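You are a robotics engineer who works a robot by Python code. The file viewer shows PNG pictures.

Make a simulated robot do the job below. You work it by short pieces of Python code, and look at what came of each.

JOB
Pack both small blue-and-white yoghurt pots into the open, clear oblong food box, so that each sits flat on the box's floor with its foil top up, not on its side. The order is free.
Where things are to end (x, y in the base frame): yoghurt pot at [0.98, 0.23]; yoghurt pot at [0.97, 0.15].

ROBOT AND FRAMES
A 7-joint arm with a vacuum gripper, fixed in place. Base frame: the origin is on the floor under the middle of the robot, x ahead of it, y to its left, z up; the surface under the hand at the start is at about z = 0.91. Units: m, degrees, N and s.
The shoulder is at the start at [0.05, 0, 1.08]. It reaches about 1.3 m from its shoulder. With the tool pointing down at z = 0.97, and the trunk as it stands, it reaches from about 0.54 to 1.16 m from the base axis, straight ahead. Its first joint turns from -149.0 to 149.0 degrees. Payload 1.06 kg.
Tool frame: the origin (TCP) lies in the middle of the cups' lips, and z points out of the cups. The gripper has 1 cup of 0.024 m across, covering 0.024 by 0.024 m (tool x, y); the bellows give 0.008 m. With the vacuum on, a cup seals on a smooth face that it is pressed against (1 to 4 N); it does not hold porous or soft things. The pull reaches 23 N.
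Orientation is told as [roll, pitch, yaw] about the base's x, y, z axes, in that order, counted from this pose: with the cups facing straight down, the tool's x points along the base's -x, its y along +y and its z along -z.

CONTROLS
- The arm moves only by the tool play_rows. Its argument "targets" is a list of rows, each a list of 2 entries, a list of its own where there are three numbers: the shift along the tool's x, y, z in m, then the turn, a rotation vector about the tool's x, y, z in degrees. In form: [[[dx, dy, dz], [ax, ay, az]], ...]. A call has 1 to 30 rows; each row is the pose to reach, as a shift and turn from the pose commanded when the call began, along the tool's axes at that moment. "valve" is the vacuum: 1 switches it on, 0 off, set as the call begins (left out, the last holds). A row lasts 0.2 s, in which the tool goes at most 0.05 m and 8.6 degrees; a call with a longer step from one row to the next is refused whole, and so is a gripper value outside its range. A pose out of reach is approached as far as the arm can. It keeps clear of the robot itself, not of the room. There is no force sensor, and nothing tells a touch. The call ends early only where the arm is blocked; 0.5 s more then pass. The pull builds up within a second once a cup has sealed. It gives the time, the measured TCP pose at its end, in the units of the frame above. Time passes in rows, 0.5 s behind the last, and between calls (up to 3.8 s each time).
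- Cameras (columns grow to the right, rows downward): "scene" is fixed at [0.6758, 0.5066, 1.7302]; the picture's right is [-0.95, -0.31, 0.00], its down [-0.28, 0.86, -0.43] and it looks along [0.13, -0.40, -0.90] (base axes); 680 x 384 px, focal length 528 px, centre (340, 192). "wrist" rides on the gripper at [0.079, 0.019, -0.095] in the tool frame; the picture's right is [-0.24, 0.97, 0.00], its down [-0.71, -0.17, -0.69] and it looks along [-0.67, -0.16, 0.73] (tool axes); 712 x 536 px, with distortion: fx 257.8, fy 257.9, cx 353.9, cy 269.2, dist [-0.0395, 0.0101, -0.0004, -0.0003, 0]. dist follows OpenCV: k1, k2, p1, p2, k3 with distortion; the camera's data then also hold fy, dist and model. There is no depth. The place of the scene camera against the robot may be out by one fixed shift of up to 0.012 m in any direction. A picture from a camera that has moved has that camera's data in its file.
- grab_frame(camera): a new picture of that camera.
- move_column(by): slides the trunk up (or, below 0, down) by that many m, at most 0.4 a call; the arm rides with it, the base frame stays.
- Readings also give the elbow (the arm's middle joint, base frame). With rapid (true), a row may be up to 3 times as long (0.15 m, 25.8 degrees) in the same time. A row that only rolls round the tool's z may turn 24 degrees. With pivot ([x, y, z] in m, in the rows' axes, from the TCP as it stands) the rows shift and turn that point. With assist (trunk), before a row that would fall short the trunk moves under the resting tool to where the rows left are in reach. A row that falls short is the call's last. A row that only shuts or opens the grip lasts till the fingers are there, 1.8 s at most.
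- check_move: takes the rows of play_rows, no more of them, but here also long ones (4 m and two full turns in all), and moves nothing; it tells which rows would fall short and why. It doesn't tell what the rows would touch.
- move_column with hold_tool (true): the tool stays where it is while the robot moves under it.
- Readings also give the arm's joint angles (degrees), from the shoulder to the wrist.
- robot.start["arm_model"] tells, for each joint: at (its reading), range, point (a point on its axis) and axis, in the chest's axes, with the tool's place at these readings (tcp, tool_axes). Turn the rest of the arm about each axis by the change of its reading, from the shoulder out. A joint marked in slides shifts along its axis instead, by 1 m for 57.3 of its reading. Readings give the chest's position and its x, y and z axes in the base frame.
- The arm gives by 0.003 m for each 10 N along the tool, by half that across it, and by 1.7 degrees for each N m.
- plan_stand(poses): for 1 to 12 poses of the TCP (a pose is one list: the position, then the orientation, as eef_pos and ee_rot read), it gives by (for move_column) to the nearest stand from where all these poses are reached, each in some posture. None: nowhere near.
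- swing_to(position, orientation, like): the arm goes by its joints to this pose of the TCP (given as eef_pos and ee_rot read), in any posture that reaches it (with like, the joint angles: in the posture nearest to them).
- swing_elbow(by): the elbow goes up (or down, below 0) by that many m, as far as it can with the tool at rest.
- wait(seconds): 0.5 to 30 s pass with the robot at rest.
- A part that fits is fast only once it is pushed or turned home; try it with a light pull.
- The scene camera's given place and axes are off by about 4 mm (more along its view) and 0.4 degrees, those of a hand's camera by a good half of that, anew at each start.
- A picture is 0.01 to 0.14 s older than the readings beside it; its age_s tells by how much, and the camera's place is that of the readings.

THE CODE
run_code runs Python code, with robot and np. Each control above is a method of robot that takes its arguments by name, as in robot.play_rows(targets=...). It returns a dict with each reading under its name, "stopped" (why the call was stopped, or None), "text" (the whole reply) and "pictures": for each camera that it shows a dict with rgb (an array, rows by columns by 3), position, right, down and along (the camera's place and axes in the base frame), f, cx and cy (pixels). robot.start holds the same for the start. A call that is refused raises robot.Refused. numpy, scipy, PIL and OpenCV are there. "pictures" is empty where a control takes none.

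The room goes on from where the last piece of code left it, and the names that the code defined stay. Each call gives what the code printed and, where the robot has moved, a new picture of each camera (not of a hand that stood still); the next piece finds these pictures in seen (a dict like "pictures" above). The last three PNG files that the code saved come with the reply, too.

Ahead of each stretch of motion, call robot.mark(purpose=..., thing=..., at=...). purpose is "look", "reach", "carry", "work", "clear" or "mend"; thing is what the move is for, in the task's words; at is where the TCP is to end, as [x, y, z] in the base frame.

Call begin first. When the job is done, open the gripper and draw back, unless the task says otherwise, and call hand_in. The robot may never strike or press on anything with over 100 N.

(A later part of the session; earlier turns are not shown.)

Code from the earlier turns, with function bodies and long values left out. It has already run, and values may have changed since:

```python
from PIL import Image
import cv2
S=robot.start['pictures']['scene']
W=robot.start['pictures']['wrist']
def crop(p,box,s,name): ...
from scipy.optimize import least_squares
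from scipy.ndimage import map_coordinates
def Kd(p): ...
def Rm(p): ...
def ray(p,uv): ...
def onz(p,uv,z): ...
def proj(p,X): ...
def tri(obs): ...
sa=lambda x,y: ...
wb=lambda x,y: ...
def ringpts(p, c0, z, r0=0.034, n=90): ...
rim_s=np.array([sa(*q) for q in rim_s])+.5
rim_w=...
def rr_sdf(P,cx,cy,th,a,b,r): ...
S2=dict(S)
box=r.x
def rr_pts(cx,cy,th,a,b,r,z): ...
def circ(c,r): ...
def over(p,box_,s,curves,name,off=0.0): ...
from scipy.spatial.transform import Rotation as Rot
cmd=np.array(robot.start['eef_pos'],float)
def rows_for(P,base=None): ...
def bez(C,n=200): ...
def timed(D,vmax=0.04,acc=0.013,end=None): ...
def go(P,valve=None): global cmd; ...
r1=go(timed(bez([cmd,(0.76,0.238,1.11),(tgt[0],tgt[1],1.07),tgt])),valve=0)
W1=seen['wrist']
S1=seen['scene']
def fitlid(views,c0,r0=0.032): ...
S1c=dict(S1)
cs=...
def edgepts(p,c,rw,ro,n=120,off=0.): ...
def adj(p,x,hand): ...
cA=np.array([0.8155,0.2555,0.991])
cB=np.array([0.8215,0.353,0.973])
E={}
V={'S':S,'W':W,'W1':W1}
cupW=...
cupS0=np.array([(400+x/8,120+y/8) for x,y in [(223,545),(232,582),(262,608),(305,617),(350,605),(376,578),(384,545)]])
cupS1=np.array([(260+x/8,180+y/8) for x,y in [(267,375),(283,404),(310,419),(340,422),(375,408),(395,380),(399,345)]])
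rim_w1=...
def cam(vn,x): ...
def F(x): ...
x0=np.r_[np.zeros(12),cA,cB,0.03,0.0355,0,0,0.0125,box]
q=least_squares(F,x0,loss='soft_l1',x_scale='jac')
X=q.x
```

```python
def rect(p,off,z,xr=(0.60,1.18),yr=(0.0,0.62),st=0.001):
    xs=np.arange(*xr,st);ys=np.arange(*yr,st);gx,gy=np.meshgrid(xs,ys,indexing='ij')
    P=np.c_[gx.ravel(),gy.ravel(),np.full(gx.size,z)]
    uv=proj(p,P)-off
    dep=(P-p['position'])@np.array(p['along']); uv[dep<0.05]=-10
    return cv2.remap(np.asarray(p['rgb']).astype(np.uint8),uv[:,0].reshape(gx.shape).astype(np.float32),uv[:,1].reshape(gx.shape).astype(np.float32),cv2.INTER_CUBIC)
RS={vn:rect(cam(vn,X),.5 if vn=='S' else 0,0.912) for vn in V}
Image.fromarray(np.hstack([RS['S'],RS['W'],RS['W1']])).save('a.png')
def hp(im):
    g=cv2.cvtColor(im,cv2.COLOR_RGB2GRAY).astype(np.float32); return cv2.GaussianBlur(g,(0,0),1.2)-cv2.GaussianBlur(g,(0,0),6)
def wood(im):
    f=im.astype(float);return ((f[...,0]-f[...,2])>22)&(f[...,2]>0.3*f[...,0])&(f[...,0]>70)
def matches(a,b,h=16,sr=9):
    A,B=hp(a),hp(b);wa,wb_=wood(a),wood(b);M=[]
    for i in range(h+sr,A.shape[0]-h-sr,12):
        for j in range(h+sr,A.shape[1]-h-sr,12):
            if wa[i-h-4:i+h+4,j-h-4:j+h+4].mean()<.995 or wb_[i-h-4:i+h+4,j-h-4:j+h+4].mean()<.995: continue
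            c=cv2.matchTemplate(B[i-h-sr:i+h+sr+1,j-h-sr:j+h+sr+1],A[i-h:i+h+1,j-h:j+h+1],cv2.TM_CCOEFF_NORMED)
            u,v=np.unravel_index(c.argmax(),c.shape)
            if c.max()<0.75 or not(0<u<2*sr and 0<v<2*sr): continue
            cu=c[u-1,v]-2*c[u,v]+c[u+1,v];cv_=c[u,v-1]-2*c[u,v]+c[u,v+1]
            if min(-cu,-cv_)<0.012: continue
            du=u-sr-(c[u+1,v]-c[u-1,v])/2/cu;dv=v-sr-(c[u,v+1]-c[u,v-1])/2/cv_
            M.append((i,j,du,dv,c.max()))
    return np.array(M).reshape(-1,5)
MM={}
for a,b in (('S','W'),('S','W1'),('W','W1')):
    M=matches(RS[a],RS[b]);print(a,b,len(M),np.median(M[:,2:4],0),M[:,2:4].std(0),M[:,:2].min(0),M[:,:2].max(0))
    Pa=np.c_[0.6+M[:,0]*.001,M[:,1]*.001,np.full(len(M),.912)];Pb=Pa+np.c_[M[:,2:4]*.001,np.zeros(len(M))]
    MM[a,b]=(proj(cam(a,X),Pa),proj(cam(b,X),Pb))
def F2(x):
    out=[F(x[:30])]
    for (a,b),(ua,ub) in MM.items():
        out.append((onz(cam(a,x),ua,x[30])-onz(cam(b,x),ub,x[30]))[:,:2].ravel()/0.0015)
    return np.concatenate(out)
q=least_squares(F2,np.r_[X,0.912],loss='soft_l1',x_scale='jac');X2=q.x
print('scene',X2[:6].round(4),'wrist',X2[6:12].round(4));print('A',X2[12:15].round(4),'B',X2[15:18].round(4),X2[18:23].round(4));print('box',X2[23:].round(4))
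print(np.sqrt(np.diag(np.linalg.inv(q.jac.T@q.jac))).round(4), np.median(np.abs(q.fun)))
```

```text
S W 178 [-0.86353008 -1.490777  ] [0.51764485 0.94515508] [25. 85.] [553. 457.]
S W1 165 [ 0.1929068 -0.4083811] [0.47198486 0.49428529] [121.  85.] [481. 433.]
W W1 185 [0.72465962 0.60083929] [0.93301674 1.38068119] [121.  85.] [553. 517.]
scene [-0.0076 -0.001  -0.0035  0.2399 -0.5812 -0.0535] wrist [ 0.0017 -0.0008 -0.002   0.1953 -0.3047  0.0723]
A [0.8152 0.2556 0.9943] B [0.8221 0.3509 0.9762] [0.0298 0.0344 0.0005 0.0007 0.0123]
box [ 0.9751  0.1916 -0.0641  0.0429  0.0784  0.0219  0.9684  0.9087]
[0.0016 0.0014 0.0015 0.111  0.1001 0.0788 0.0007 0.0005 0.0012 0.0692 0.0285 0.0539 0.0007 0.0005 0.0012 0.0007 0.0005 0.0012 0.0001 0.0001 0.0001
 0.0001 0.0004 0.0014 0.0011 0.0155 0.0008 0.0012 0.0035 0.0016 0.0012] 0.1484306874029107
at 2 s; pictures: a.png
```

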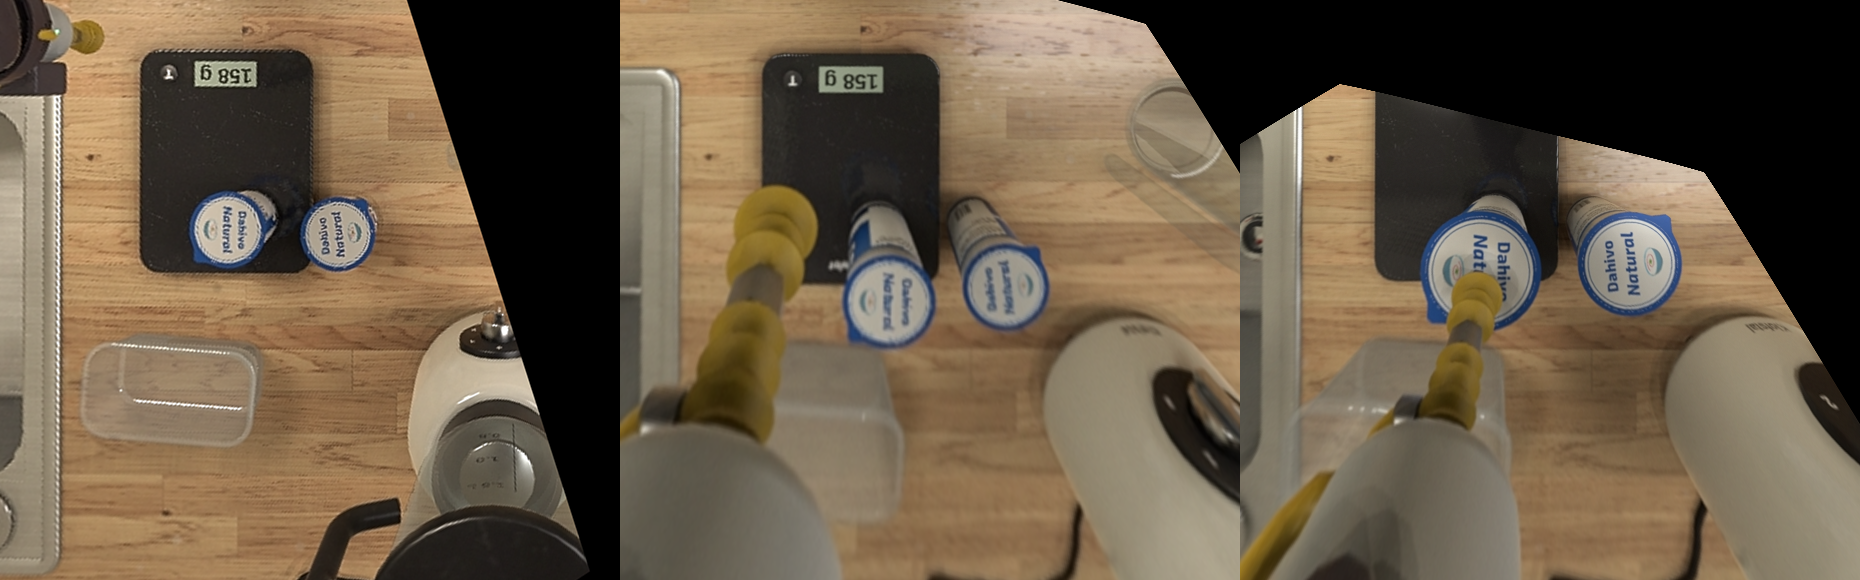

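```python
robot.mark(purpose='reach',thing='yoghurt pot on the scale',at=[0.8153,0.2556,0.9902])
r2=go([(0.8157,0.2559,1.003),(0.8154,0.2555,0.9965),(0.8154,0.2554,0.9925),(0.8154,0.2554,0.9900)],valve=1)
```

```text
4 rows; cmd [0.8154 0.2554 0.99  ] 
 t: 3.3
eef_pos: [0.8149, 0.2566, 0.9953]
ee_rot: [0.1, 0.0, 0.0]
joint angles: [-18.5, 97.6, 9.6, 9.6, 0.0, -97.6, 18.5]
elbow: [0.7218, 0.2267, 1.1773]
joints allow a turn about the tool's z of: [150.0, -190.0]
trunk travel left (down, up): [-0.575, 0.135]
chest position: [-0.0012, 0.0003, 1.0801]
chest axes: [[1.0, 0.0001, 0.0008], [-0.0001, 1.0, 0.0001], [-0.0008, -0.0001, 1.0]]
at 3 s; pictures: scene, wrist
```

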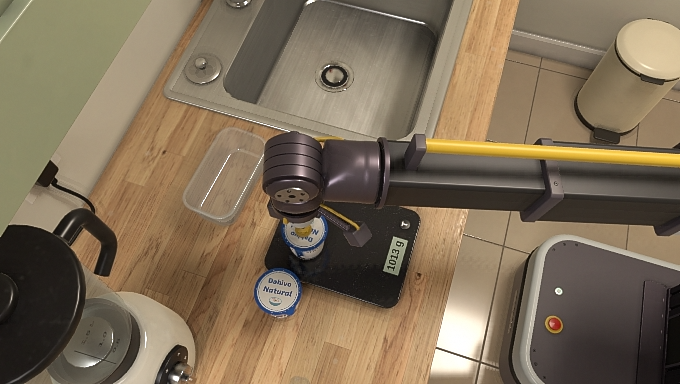

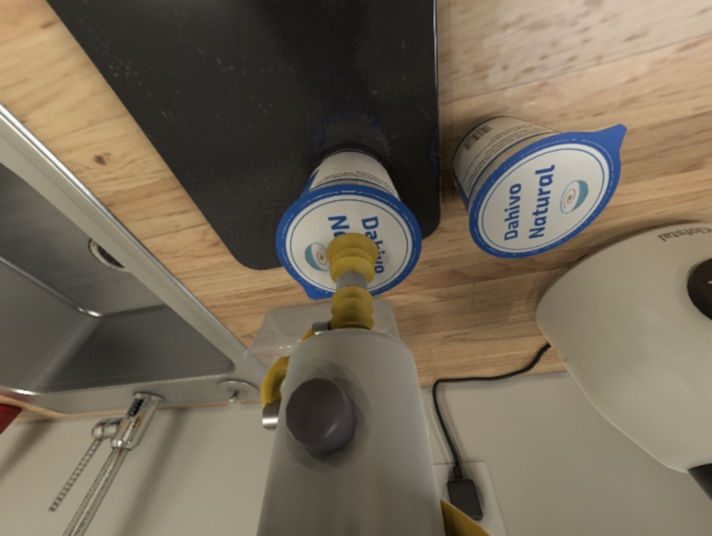

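```python
W2=seen['wrist']
def lidfit(p,c,fixr=True):
    p=adj(p,X2[6:12],True); c=np.array(c,float)
    for it in range(3):
        I,O=edgepts(p,c,0.030,0.0355)
        f=lambda x:np.r_[np.linalg.norm(onz(p,I,x[2])[:,:2]-x[:2],axis=1)-X2[18],np.linalg.norm(onz(p,O,x[2])[:,:2]-x[:2],axis=1)-X2[19]]
        q=least_squares(f,c,loss='soft_l1',f_scale=0.0003);c=q.x
    return c.round(4),len(I),round(float(np.median(np.abs(q.fun))),5)
print(lidfit(W2,X2[12:15]),lidfit(W2,X2[15:18]))
slotA=np.array([0.9728,0.1535]);slotB=np.array([0.9774,0.2303])
robot.mark(purpose='carry',thing='yoghurt pot into the food box',at=[*slotA,0.979])
p0=cmd.copy();p1=np.array([*slotA,1.050])
D=bez([p0,p0+[0,0,0.07],p0+[0.01,-0.005,0.085],(0.90,0.20,1.075),(p1[0]-0.005,p1[1]+0.003,1.08),(p1[0],p1[1],1.075),p1])
P=timed(D,vmax=0.035,acc=0.008);print(P.round(3))
r3=go(P,valve=1)
```

```text
(array([0.8141, 0.255 , 0.9938]), 106, 8e-05) (array([0.8219, 0.3508, 0.976 ]), 120, 8e-05)
[[0.815 0.255 0.994]
 [0.816 0.255 1.006]
 [0.818 0.254 1.024]
 [0.828 0.248 1.047]
 [0.851 0.233 1.063]
 [0.878 0.215 1.071]
 [0.906 0.197 1.074]
 [0.934 0.179 1.074]
 [0.955 0.165 1.072]
 [0.97  0.156 1.065]
 [0.973 0.154 1.054]
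 [0.973 0.154 1.05 ]]
12 rows; cmd [0.9728 0.1535 1.05  ] 
 t: 6.1
eef_pos: [0.974, 0.1517, 1.0486]
ee_rot: [0.1, 0.1, 0.0]
joint angles: [-9.4, 99.9, 13.5, 13.5, 0.0, -99.9, 9.4]
elbow: [0.8791, 0.1339, 1.2273]
joints allow a turn about the tool's z of: [160.0, -180.0]
trunk travel left (down, up): [-0.575, 0.135]
chest position: [-0.0014, -0.0002, 1.0804]
chest axes: [[1.0, 0.0, -0.0002], [0.0, 1.0, 0.0], [0.0002, 0.0, 1.0]]
at 6 s; pictures: scene, wrist
```

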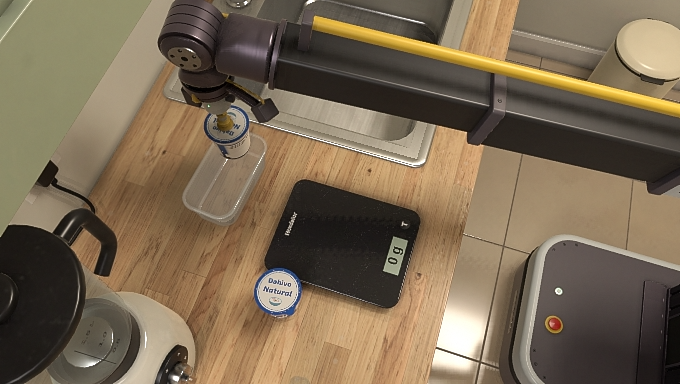

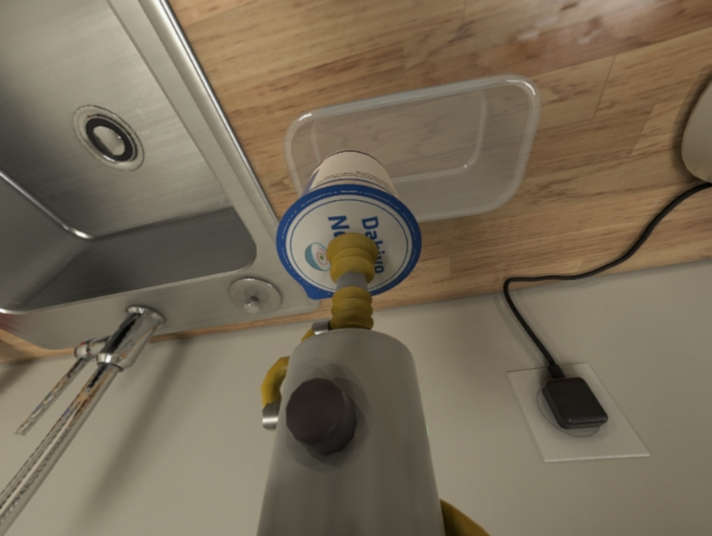

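```python
W3=seen['wrist'];S3=seen['scene'];print(W3['position'])
W3c=adj(W3,X2[6:12],True);S3c=adj(S3,X2[:6],False)
l=lidfit(W3,r3['eef_pos']);print(l)
bx=X2[23:30]
cs=[rr_pts(*bx),rr_pts(bx[0],bx[1],bx[2],0.035,0.070,0.016,0.911),circ(l[0],0.0344),circ(l[0]-[0,0,0.0675],0.026),circ((l[0][0],l[0][1],0.911),0.026)]
over(W3c,(265,55,555,305),4,cs,'b.png',0.5)
crop(W3,(265,55,555,305),4,'c.png')
over(S3c,(170,90,290,240),7,cs,'a.png')
```

```text
[0.8941 0.1718 1.1454]
(array([0.972 , 0.1504, 1.0484]), 94, 9e-05)
at 6 s; pictures: b.png, c.png, a.png
```

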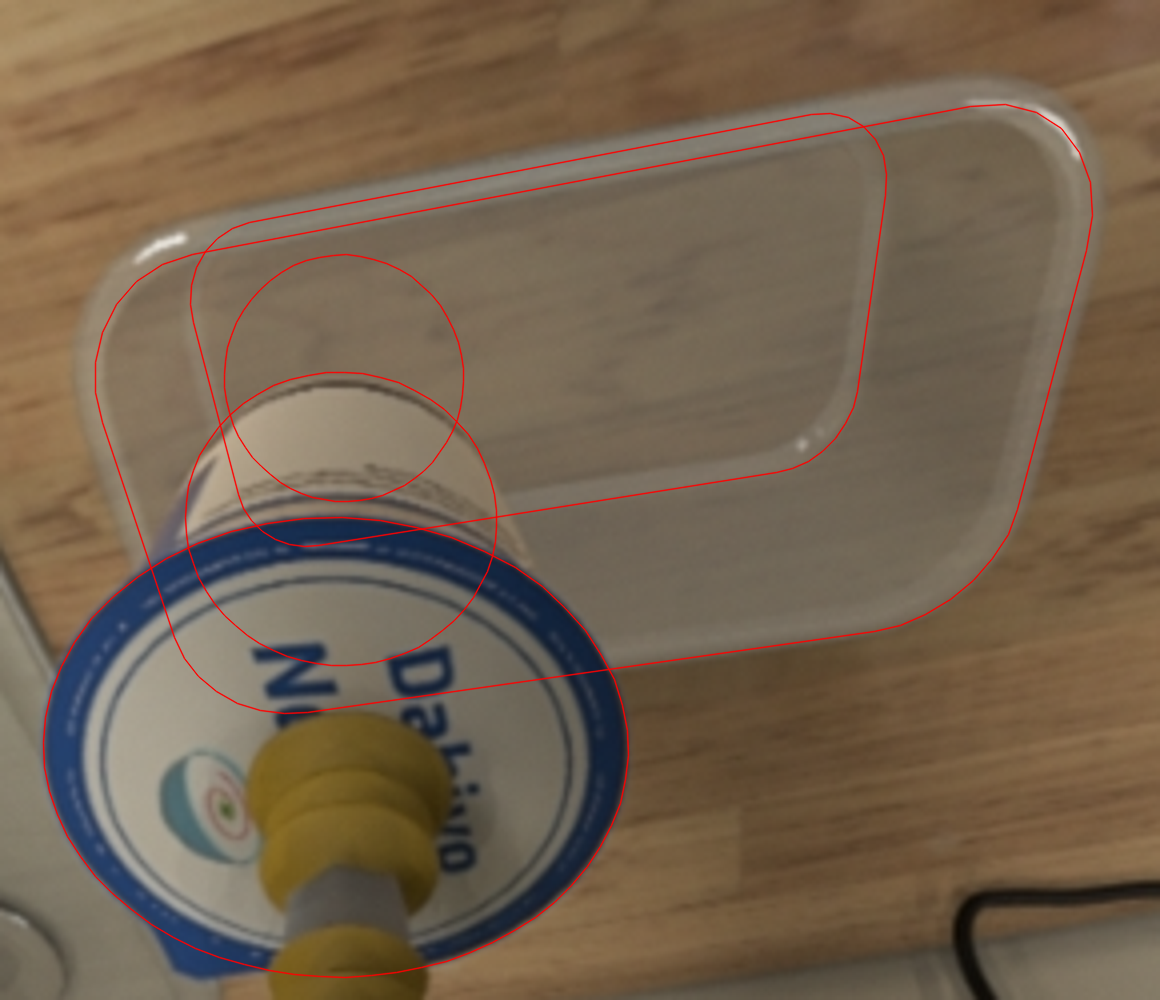

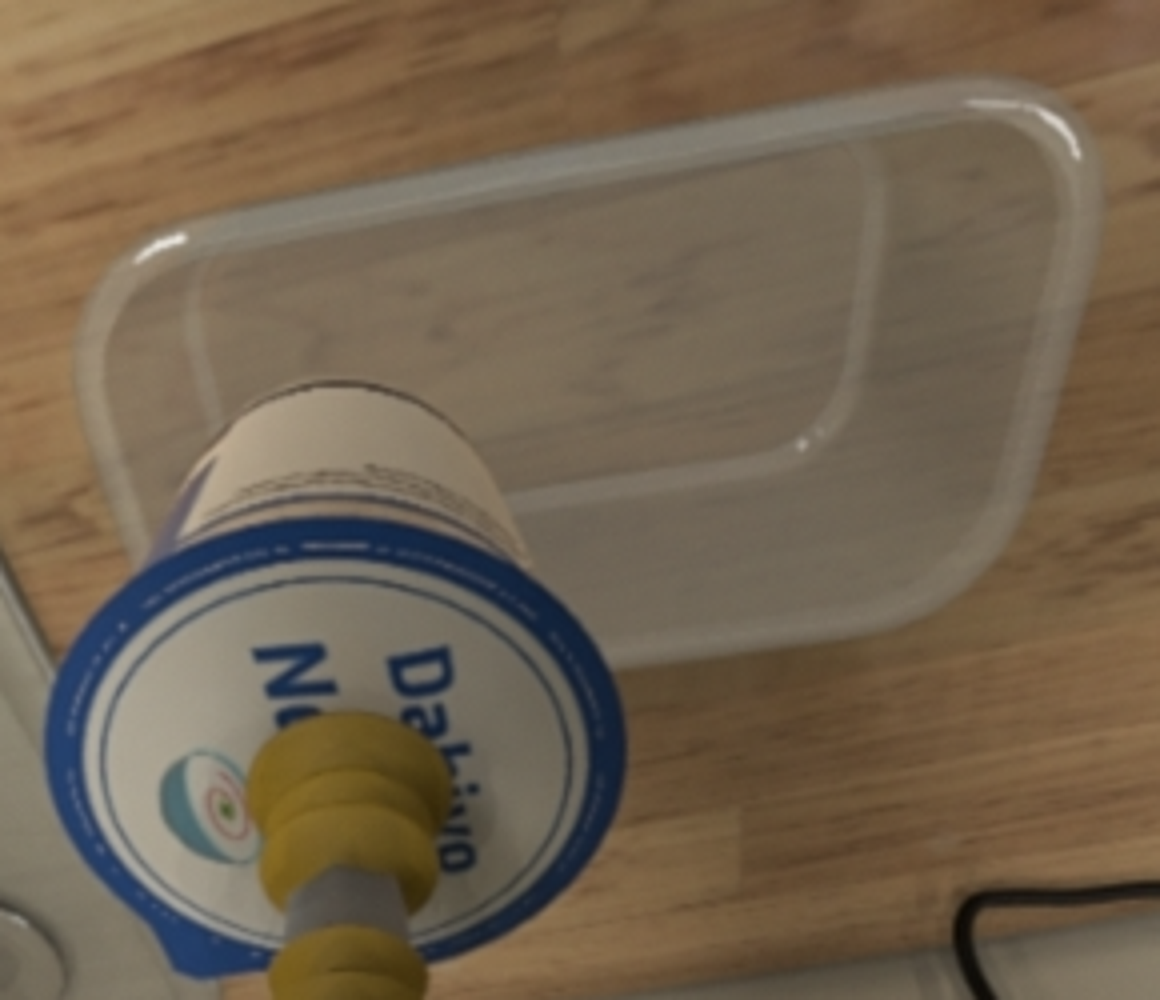

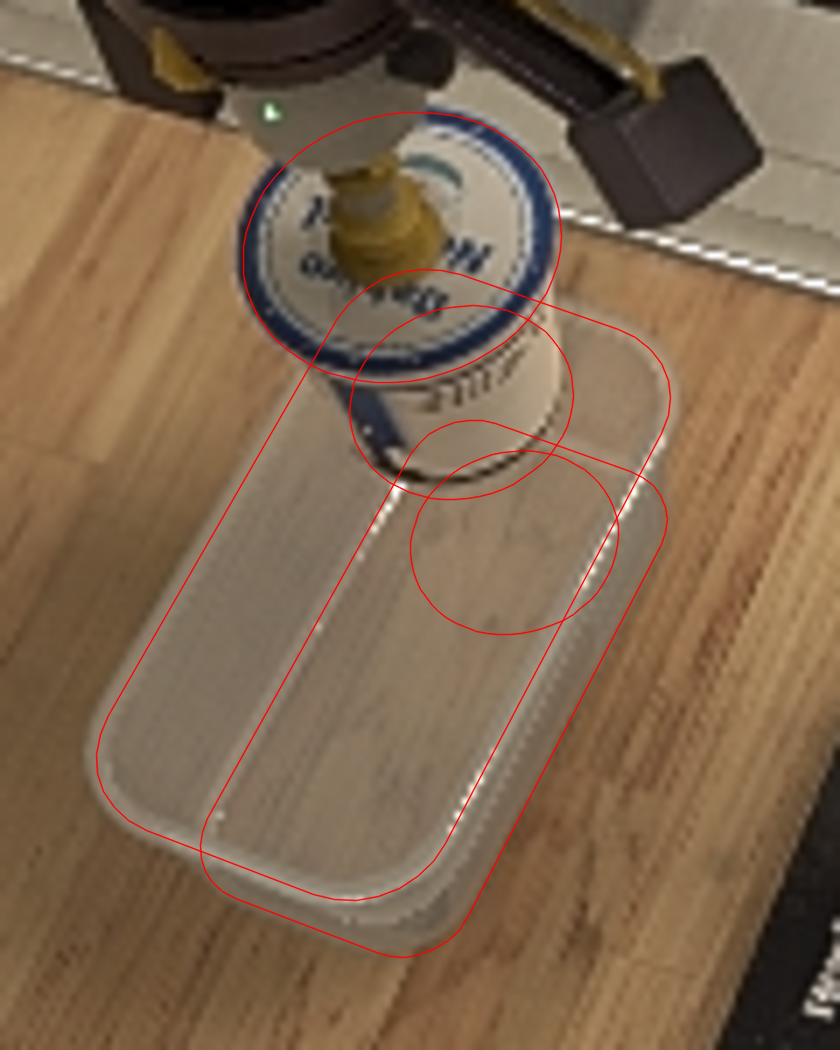

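```python
w3=lambda L:np.array([(265+x/4-.5,55+y/4-.5) for x,y in L])
rim3=w3([(135,545),(108,460),(88,370),(102,300),(140,258),(185,238),(300,212),(500,176),(700,140),(900,105),(980,94),(1040,108),(1075,150),(1084,200),(1068,290),(1040,400),(1012,510),(985,560),(930,600),(870,618),(750,636),(640,652)])
fl3=w3([(215,410),(200,350),(194,300),(202,262),(862,145),(876,190),(868,280),(852,380),(830,425),(800,450),(700,472),(520,505)])
Sc=cam('S',X2)
def f(x): return np.r_[rr_sdf(onz(W3c,rim3,x[6]),*x[:6])*2,rr_sdf(onz(Sc,rim_s,x[6]),*x[:6]),rr_sdf(onz(cam('W',X2),rim_w,x[6]),*x[:6])*.5,rr_sdf(onz(cam('W1',X2),rim_w1,x[6]),*x[:6])*.5]
q=least_squares(f,bx);print('all',q.x.round(4),np.abs(q.fun).max())
q=least_squares(lambda x:rr_sdf(onz(W3c,rim3,0.968),*x),bx[:6]);print('W3',q.x.round(4),np.abs(q.fun).max());b3=q.x
q=least_squares(lambda x:rr_sdf(onz(W3c,fl3,0.911),x[0],x[1],b3[2],b3[3]-(b3[4]-x[2]),x[2],x[3]),[.974,.19,.068,.016]);print('floor',q.x.round(4),np.abs(q.fun).max())
ft=w3([(235,425),(270,397),(305,383),(340,379),(380,384),(420,402),(455,432)])
fs=np.array([(170+x/7,90+y/7) for x,y in [(375,463),(410,481),(445,486),(490,478),(525,457),(555,420)]])
c=l[0]
cS=onz(S3c,[(170+397/7,90+242/7)],c[2])[0];print(cS)
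q=least_squares(lambda x:np.r_[np.linalg.norm(onz(W3c,ft,x[0])[:,:2]-c[:2],axis=1)-x[1],np.linalg.norm(onz(S3c,fs,x[0])[:,:2]-cS[:2],axis=1)-x[1]],[0.98,0.025]);print('foot',q.x,c[2]-q.x[0],q.fun.round(4))
```

```text
all [ 0.9734  0.1908 -0.0647  0.0427  0.0785  0.0223  0.9684] 0.0028838625858232537
W3 [ 0.9729  0.1908 -0.0704  0.0426  0.0786  0.0224] 0.0012230639296771859
floor [0.974  0.191  0.0695 0.018 ] 0.0007640420992277852
[0.97328926 0.15017253 1.0484    ]
foot [0.98555779 0.02590392] 0.0628422135715353 [-0.0006  0.0001  0.0005  0.0006  0.0006  0.0002 -0.0002 -0.0005 -0.0004 -0.0002  0.     -0.0001 -0.    ]
at 6 s; pictures: none, as the robot has not moved
```

```python
t=cmd+[-0.001,0.0024,0];t[2]=0.9772
robot.mark(purpose='carry',thing='yoghurt pot into the food box',at=list(map(float,t)))
zs=[1.045,1.033,1.017,1.002,0.991,0.984,0.980,0.9772]
fr=[0.5,1,1,1,1,1,1,1]
r4=go([(cmd[0]+(t[0]-cmd[0])*a,cmd[1]+(t[1]-cmd[1])*a,z) for a,z in zip(fr,zs)],valve=1)
```

```text
8 rows; cmd [0.9718 0.1559 0.9772] 
 t: 7.8
eef_pos: [0.9724, 0.1561, 0.9812]
ee_rot: [0.1, 0.0, 0.0]
joint angles: [-9.6, 95.7, 13.2, 13.2, 0.0, -95.7, 9.6]
elbow: [0.8733, 0.1393, 1.1625]
joints allow a turn about the tool's z of: [160.0, -180.0]
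trunk travel left (down, up): [-0.575, 0.135]
chest position: [-0.0, -0.0003, 1.0806]
chest axes: [[1.0, -0.0001, 0.0006], [0.0001, 1.0, 0.0001], [-0.0006, -0.0001, 1.0]]
at 8 s; pictures: scene, wrist
```

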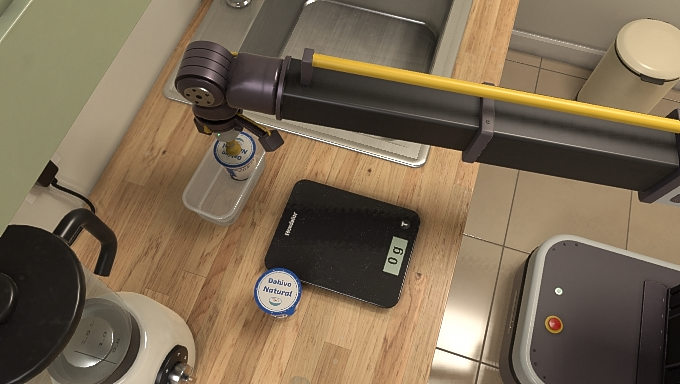

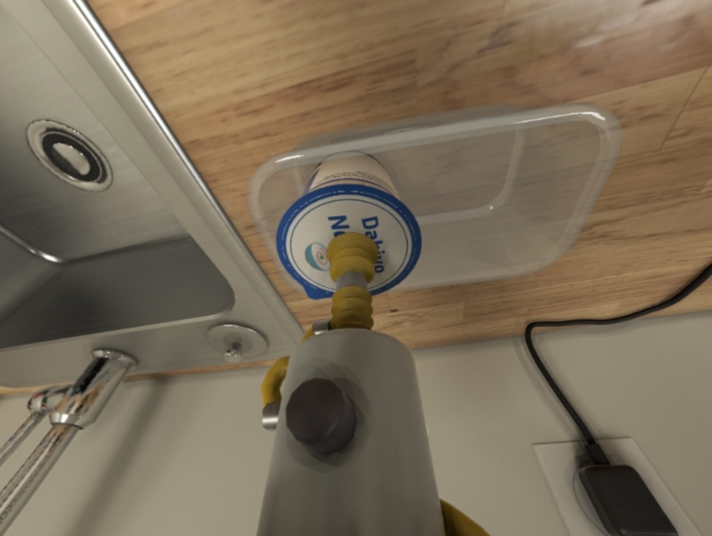

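```python
W4=seen['wrist'];S4=seen['scene'];print(W4['position'])
W4c=adj(W4,X2[6:12],True);S4c=adj(S4,X2[:6],False)
l4=lidfit(W4,r4['eef_pos']);print(l4)
bx=np.array([0.9733,0.1908,-0.067,0.0427,0.0785,0.0223,0.9684])
cs=[rr_pts(*bx),rr_pts(bx[0],bx[1],bx[2],0.0337,0.0695,0.018,0.911),circ(l4[0],0.0344),circ(l4[0]-[0,0,0.063],0.026),circ((0.9758,0.2295,l4[0][2]),0.0344),circ((0.9758,0.2295,0.913),0.026)]
over(W4c,(235,85,635,315),3,cs,'b.png',0.5)
over(S4c,(170,110,290,240),7,cs,'a.png')
```

```text
[0.894  0.1754 1.0762]
(array([0.972 , 0.1539, 0.9792]), 94, 0.0001)
at 8 s; pictures: b.png, a.png
```

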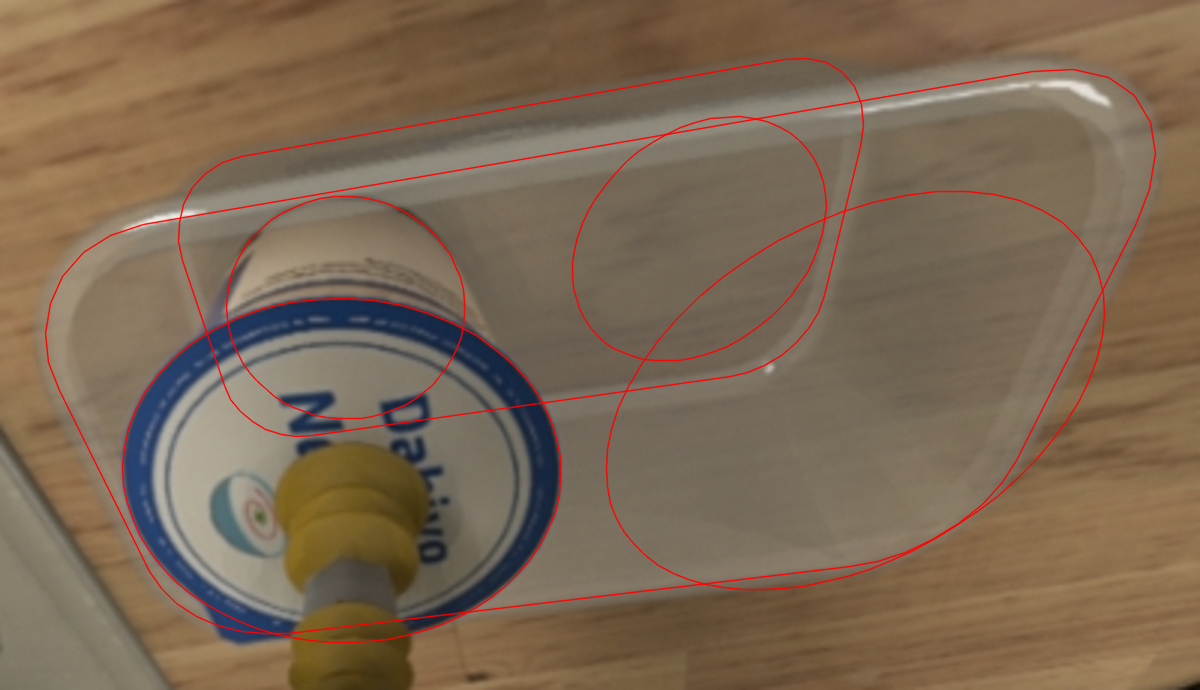

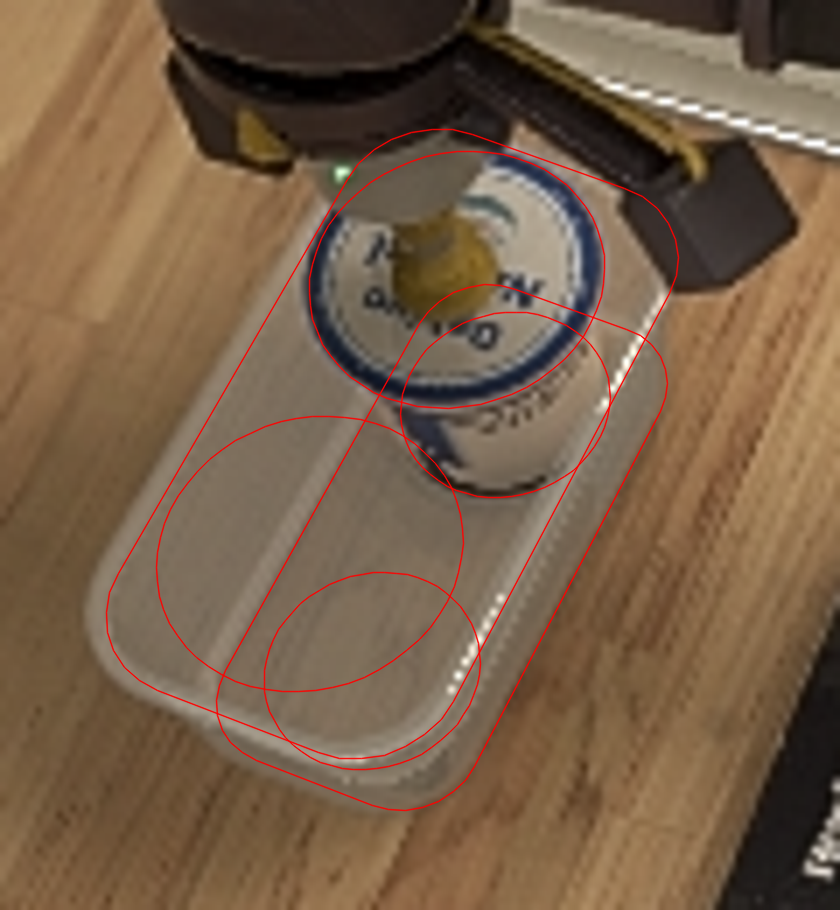

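```python
x,y,z=cmd
robot.mark(purpose='clear',thing='yoghurt pot in the food box',at=[float(x),float(y),1.01])
r5=go([(x,y,0.9785),(x,y,0.9797),(x,y,0.981),(x,y,0.986),(x,y,0.998),(x-0.002,y+0.002,1.01)],valve=0)
```

```text
6 rows; cmd [0.9698 0.1579 1.01  ] 
 t: 9.5
eef_pos: [0.9707, 0.1588, 1.0102]
ee_rot: [0.1, 0.0, 0.0]
joint angles: [-9.8, 97.5, 13.2, 13.2, 0.0, -97.4, 9.8]
elbow: [0.8725, 0.142, 1.1902]
joints allow a turn about the tool's z of: [160.0, -180.0]
trunk travel left (down, up): [-0.575, 0.135]
chest position: [-0.0001, -0.0008, 1.0791]
chest axes: [[1.0, 0.0, -0.0001], [0.0, 1.0, -0.0001], [0.0001, 0.0001, 1.0]]
at 10 s; pictures: scene, wrist
```

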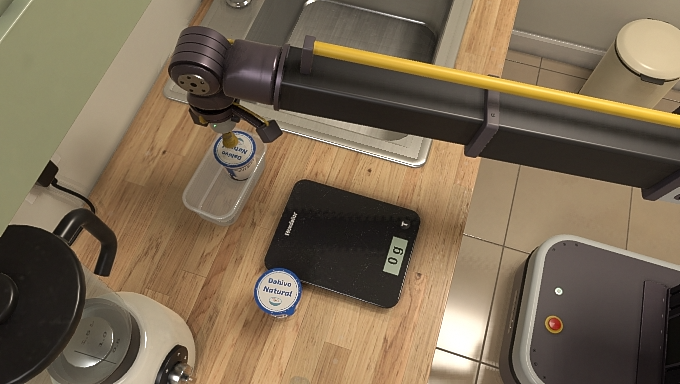

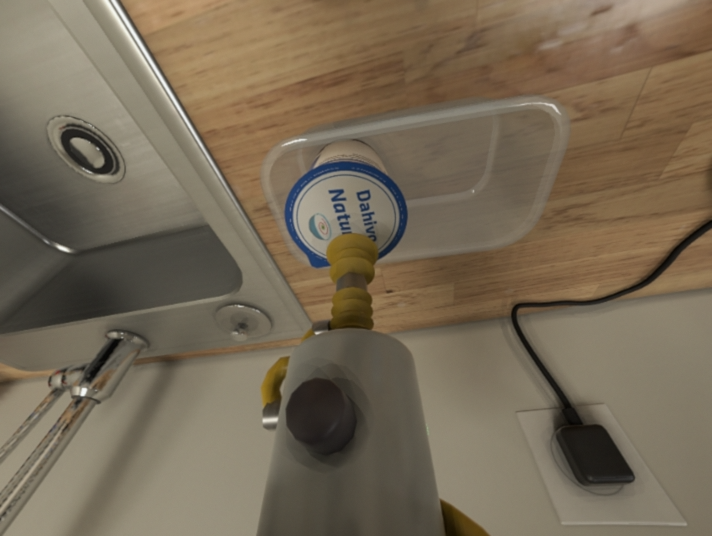

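```python
W5=seen['wrist'];lA=lidfit(W5,l4[0]);print('A now',lA)
B=np.array([0.8224,0.3512])
robot.mark(purpose='reach',thing='yoghurt pot on the counter',at=[0.8224,0.3512,0.975])
p0=cmd.copy();p1=np.array([*B,0.992])
P=timed(bez([p0,p0+[-0.02,0.025,0.025],(0.86,0.30,1.04),(B[0],B[1],1.04),p1]),vmax=0.042,acc=0.013,end=0.01)
r6=go(P,valve=0)
W6=robot.grab_frame(camera='wrist')['pictures']['wrist']
lB=lidfit(W6,(0.822,0.3508,0.976));print('B',lB)
assert np.linalg.norm(lB[0]-[0.822,0.3508,0.976])<0.005
r7=go([(B[0],B[1],z) for z in (0.985,0.979,0.9755,0.9732)],valve=1)
```

```text
A now (array([0.9708, 0.1532, 0.9802]), 86, 8e-05)
10 rows; cmd [0.8224 0.3512 0.992 ] 
 t: 12.0
eef_pos: [0.8228, 0.3501, 0.9924]
ee_rot: [0.1, 0.0, 0.0]
joint angles: [-24.4, 97.1, 10.7, 10.7, -0.1, -97.0, 24.4]
elbow: [0.7294, 0.3102, 1.175]
joints allow a turn about the tool's z of: [140.0, -190.0]
trunk travel left (down, up): [-0.575, 0.135]
chest position: [-0.0002, -0.0008, 1.0791]
chest axes: [[1.0, 0.0, 0.0], [0.0, 1.0, -0.0001], [0.0, 0.0001, 1.0]]
B (array([0.8215, 0.3504, 0.977 ]), 98, 7e-05)
4 rows; cmd [0.8224 0.3512 0.9732] 
 t: 13.0
eef_pos: [0.8231, 0.3513, 0.9777]
ee_rot: [0.1, 0.0, 0.0]
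joint angles: [-24.4, 96.0, 10.7, 10.7, 0.0, -96.0, 24.4]
elbow: [0.7325, 0.3089, 1.1602]
joints allow a turn about the tool's z of: [140.0, -190.0]
trunk travel left (down, up): [-0.575, 0.135]
chest position: [-0.001, 0.0011, 1.0796]
chest axes: [[1.0, -0.0001, 0.0005], [0.0001, 1.0, 0.0002], [-0.0005, -0.0002, 1.0]]
at 13 s; pictures: scene, wrist
```

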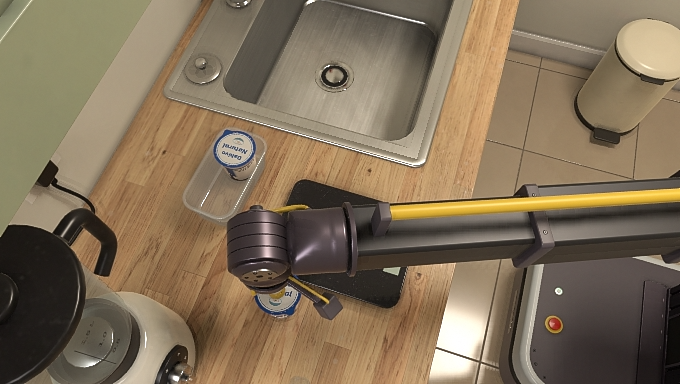

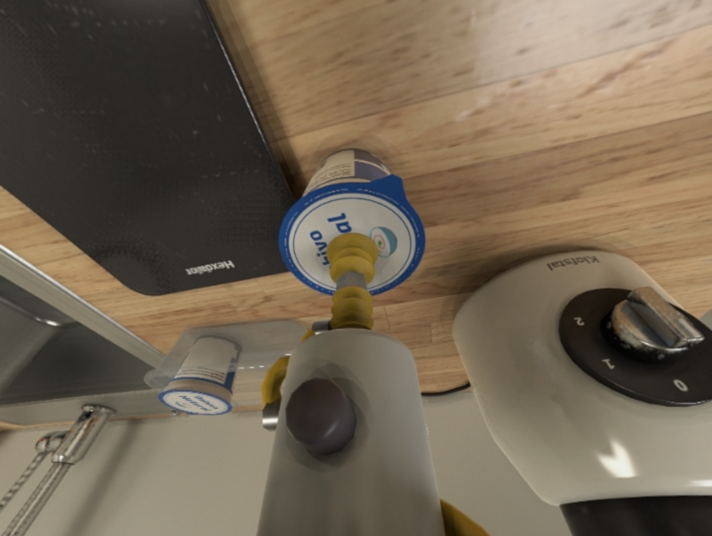

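```python
print(lidfit(seen['wrist'],lB[0]))
p0=cmd.copy();p1=np.array([0.9762,0.2292,1.050])
robot.mark(purpose='carry',thing='yoghurt pot into the food box',at=[0.9762,0.2292,0.98])
D=bez([p0,p0+[0,0,0.08],p0+[0.005,-0.015,0.10],(0.885,0.265,1.075),(p1[0]-0.008,p1[1]+0.003,1.08),(p1[0],p1[1],1.075),p1])
P=timed(D,vmax=0.035,acc=0.008);print(P.round(3))
r8=go(P,valve=1)
```

```text
(array([0.8209, 0.3514, 0.9757]), 106, 5e-05)
[[0.822 0.351 0.977]
 [0.823 0.351 0.988]
 [0.823 0.35  1.005]
 [0.827 0.344 1.029]
 [0.84  0.328 1.052]
 [0.862 0.307 1.064]
 [0.886 0.286 1.07 ]
 [0.912 0.267 1.073]
 [0.938 0.25  1.074]
 [0.959 0.238 1.071]
 [0.973 0.231 1.064]
 [0.976 0.229 1.054]
 [0.976 0.229 1.05 ]]
13 rows; cmd [0.9762 0.2292 1.05  ] 
 t: 16.1
eef_pos: [0.9771, 0.231, 1.0507]
ee_rot: [0.1, 0.0, 0.0]
joint angles: [-14.0, 99.7, 14.0, 14.0, 0.0, -99.6, 14.0]
elbow: [0.8789, 0.2065, 1.2269]
joints allow a turn about the tool's z of: [150.0, -180.0]
trunk travel left (down, up): [-0.575, 0.135]
chest position: [-0.0003, -0.0004, 1.0795]
chest axes: [[1.0, 0.0, -0.0002], [0.0, 1.0, -0.0001], [0.0002, 0.0001, 1.0]]
at 16 s; pictures: scene, wrist
```

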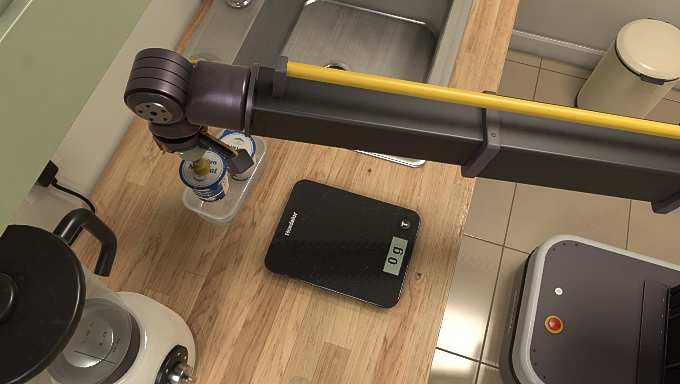

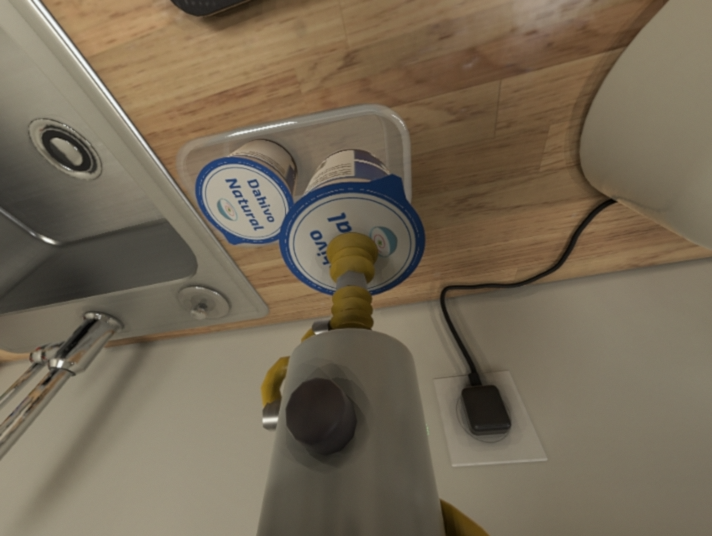

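```python
W8=seen['wrist'];W8c=adj(W8,X2[6:12],True)
lb=lidfit(W8,r8['eef_pos']);la=lidfit(W8,lA[0]);print(lb,la,np.linalg.norm(lb[0][:2]-la[0][:2]))
cs=[rr_pts(*bx),rr_pts(bx[0],bx[1],bx[2],0.0337,0.0695,0.018,0.911),circ(lb[0],0.0344),circ(la[0],0.0344),circ((lb[0][0],lb[0][1],0.914),0.026),circ((lb[0][0],lb[0][1],0.98),0.0344)]
over(W8c,(165,85,445,305),4,cs,'b.png',0.5)
```

```text
(array([0.9751, 0.231 , 1.0472]), 88, 8e-05) (array([0.9717, 0.154 , 0.9788]), 119, 0.00016) 0.07707502838144142
at 16 s; pictures: b.png
```

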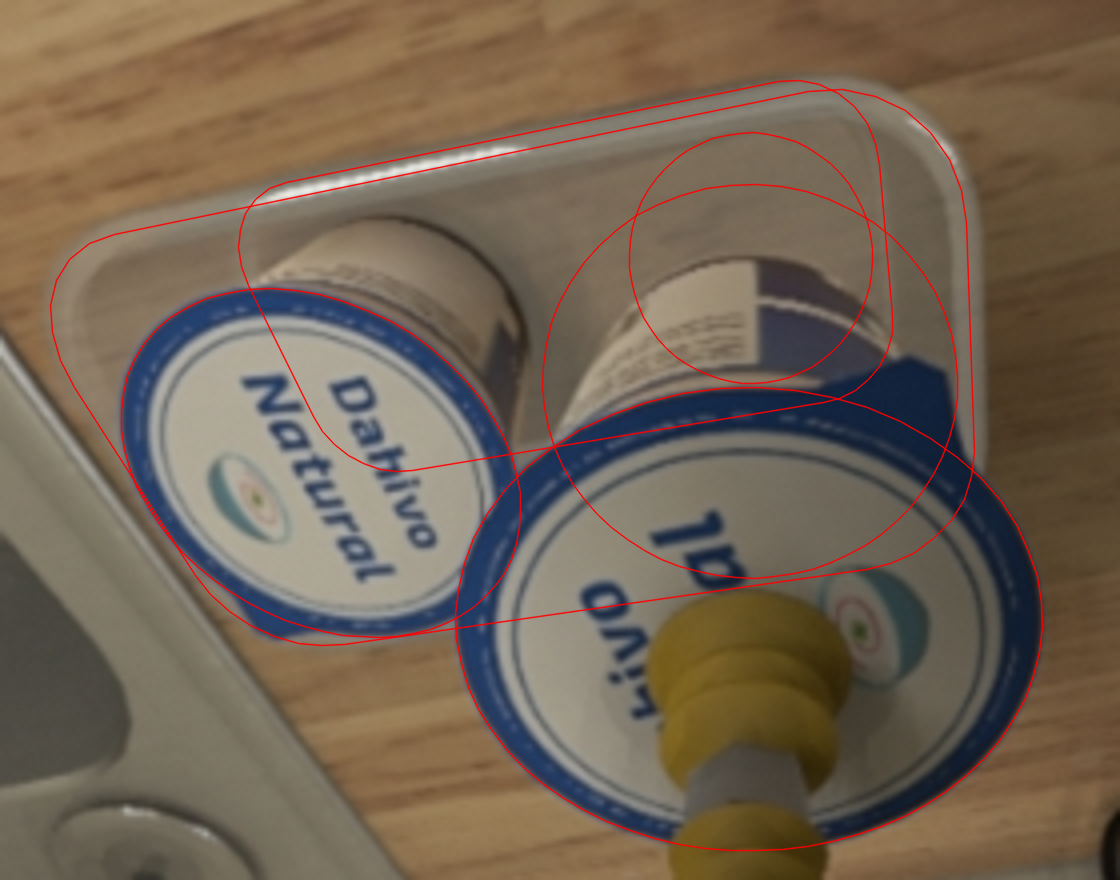

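```python
t=cmd+[0.001,-0.0014,0];t[2]=0.9782
robot.mark(purpose='carry',thing='yoghurt pot into the food box',at=list(map(float,t)))
zs=[1.045,1.033,1.017,1.002,0.991,0.9845,0.9808,0.9782]
r9=go([(cmd[0]+(t[0]-cmd[0])*a,cmd[1]+(t[1]-cmd[1])*a,z) for a,z in zip(fr,zs)],valve=1)
W9=robot.grab_frame(camera='wrist')['pictures']['wrist'];W9c=adj(W9,X2[6:12],True)
lb=lidfit(W9,r9['eef_pos']);la=lidfit(W9,lA[0]);print(lb,la,np.linalg.norm(lb[0][:2]-la[0][:2]))
cs=[rr_pts(*bx),rr_pts(bx[0],bx[1],bx[2],0.0337,0.0695,0.018,0.911),circ(lb[0],0.0344),circ(la[0],0.0344)]
over(W9c,(90,110,480,380),3,cs,'b.png',0.5)
```

```text
8 rows; cmd [0.9772 0.2278 0.9782] 
 t: 17.8
eef_pos: [0.978, 0.2274, 0.9822]
ee_rot: [0.0, -0.2, 0.0]
joint angles: [-13.8, 95.7, 13.7, 13.7, 0.0, -95.5, 13.8]
elbow: [0.8803, 0.2009, 1.1663]
joints allow a turn about the tool's z of: [150.0, -180.0]
trunk travel left (down, up): [-0.575, 0.135]
chest position: [-0.0008, -0.0005, 1.0797]
chest axes: [[1.0, 0.0, 0.0003], [0.0, 1.0, 0.0], [-0.0003, 0.0, 1.0]]
(array([0.9778, 0.2273, 0.98  ]), 93, 8e-05) (array([0.9724, 0.1535, 0.9795]), 120, 0.00011) 0.07399729724794007
at 18 s; pictures: scene, wrist, b.png
```

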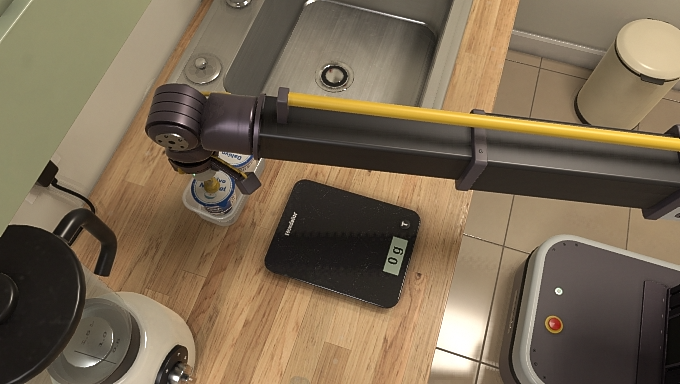

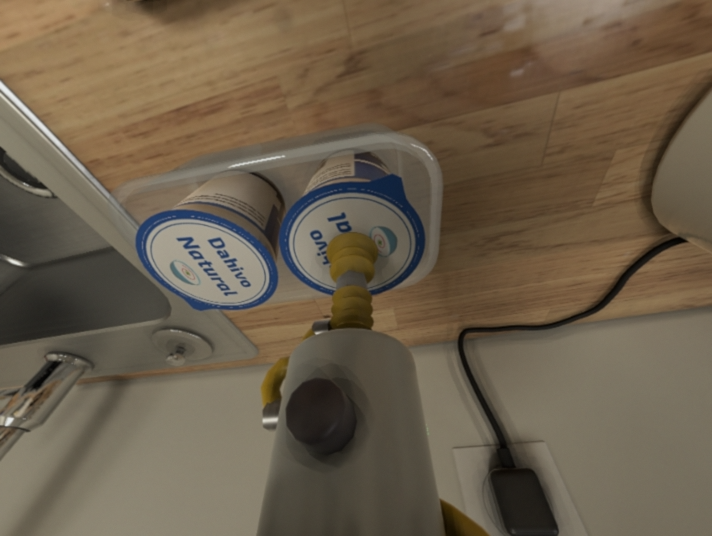

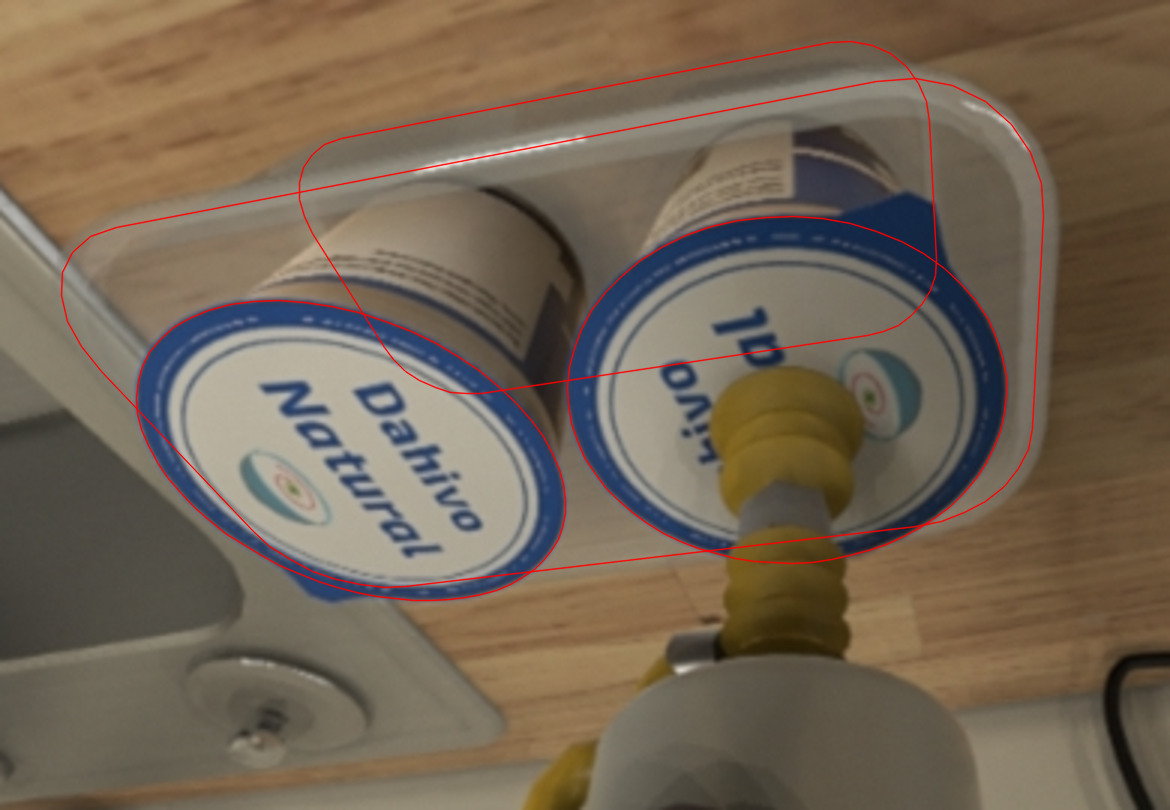

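```python
x,y,z=cmd
end=np.array([0.86,0.22,1.10])
robot.mark(purpose='clear',thing='yoghurt pot in the food box',at=list(map(float,end)))
p0=np.array([x,y,0.982])
P=np.vstack([[(x,y,0.9795),(x,y,0.9807),p0],timed(bez([p0,p0+[0,0,0.07],(0.94,0.225,1.09),end]),vmax=0.04,acc=0.011)])
r10=go(P,valve=0)
S10=robot.grab_frame(camera='scene')['pictures']['scene'];W10=robot.grab_frame(camera='wrist')['pictures']['wrist']
Sc=adj(S10,X2[:6],False)
over(Sc,(170,110,290,240),7,[circ(lb[0],0.0344),circ(la[0],0.0344),rr_pts(*X2[23:30])],'a.png')
crop(W10,(260,170,450,330),5,'b.png')
```

```text
12 rows; cmd [0.86 0.22 1.1 ] 
 t: 20.6
eef_pos: [0.8607, 0.2216, 1.1022]
ee_rot: [0.0, -0.2, 0.0]
joint angles: [-15.3, 104.3, 11.1, 11.1, 0.0, -104.1, 15.3]
elbow: [0.7651, 0.1953, 1.2706]
joints allow a turn about the tool's z of: [150.0, -180.0]
trunk travel left (down, up): [-0.575, 0.135]
chest position: [-0.0005, -0.0004, 1.0795]
chest axes: [[1.0, 0.0, 0.0], [0.0, 1.0, -0.0001], [0.0, 0.0001, 1.0]]
at 21 s; pictures: scene, wrist, a.png, b.png
```

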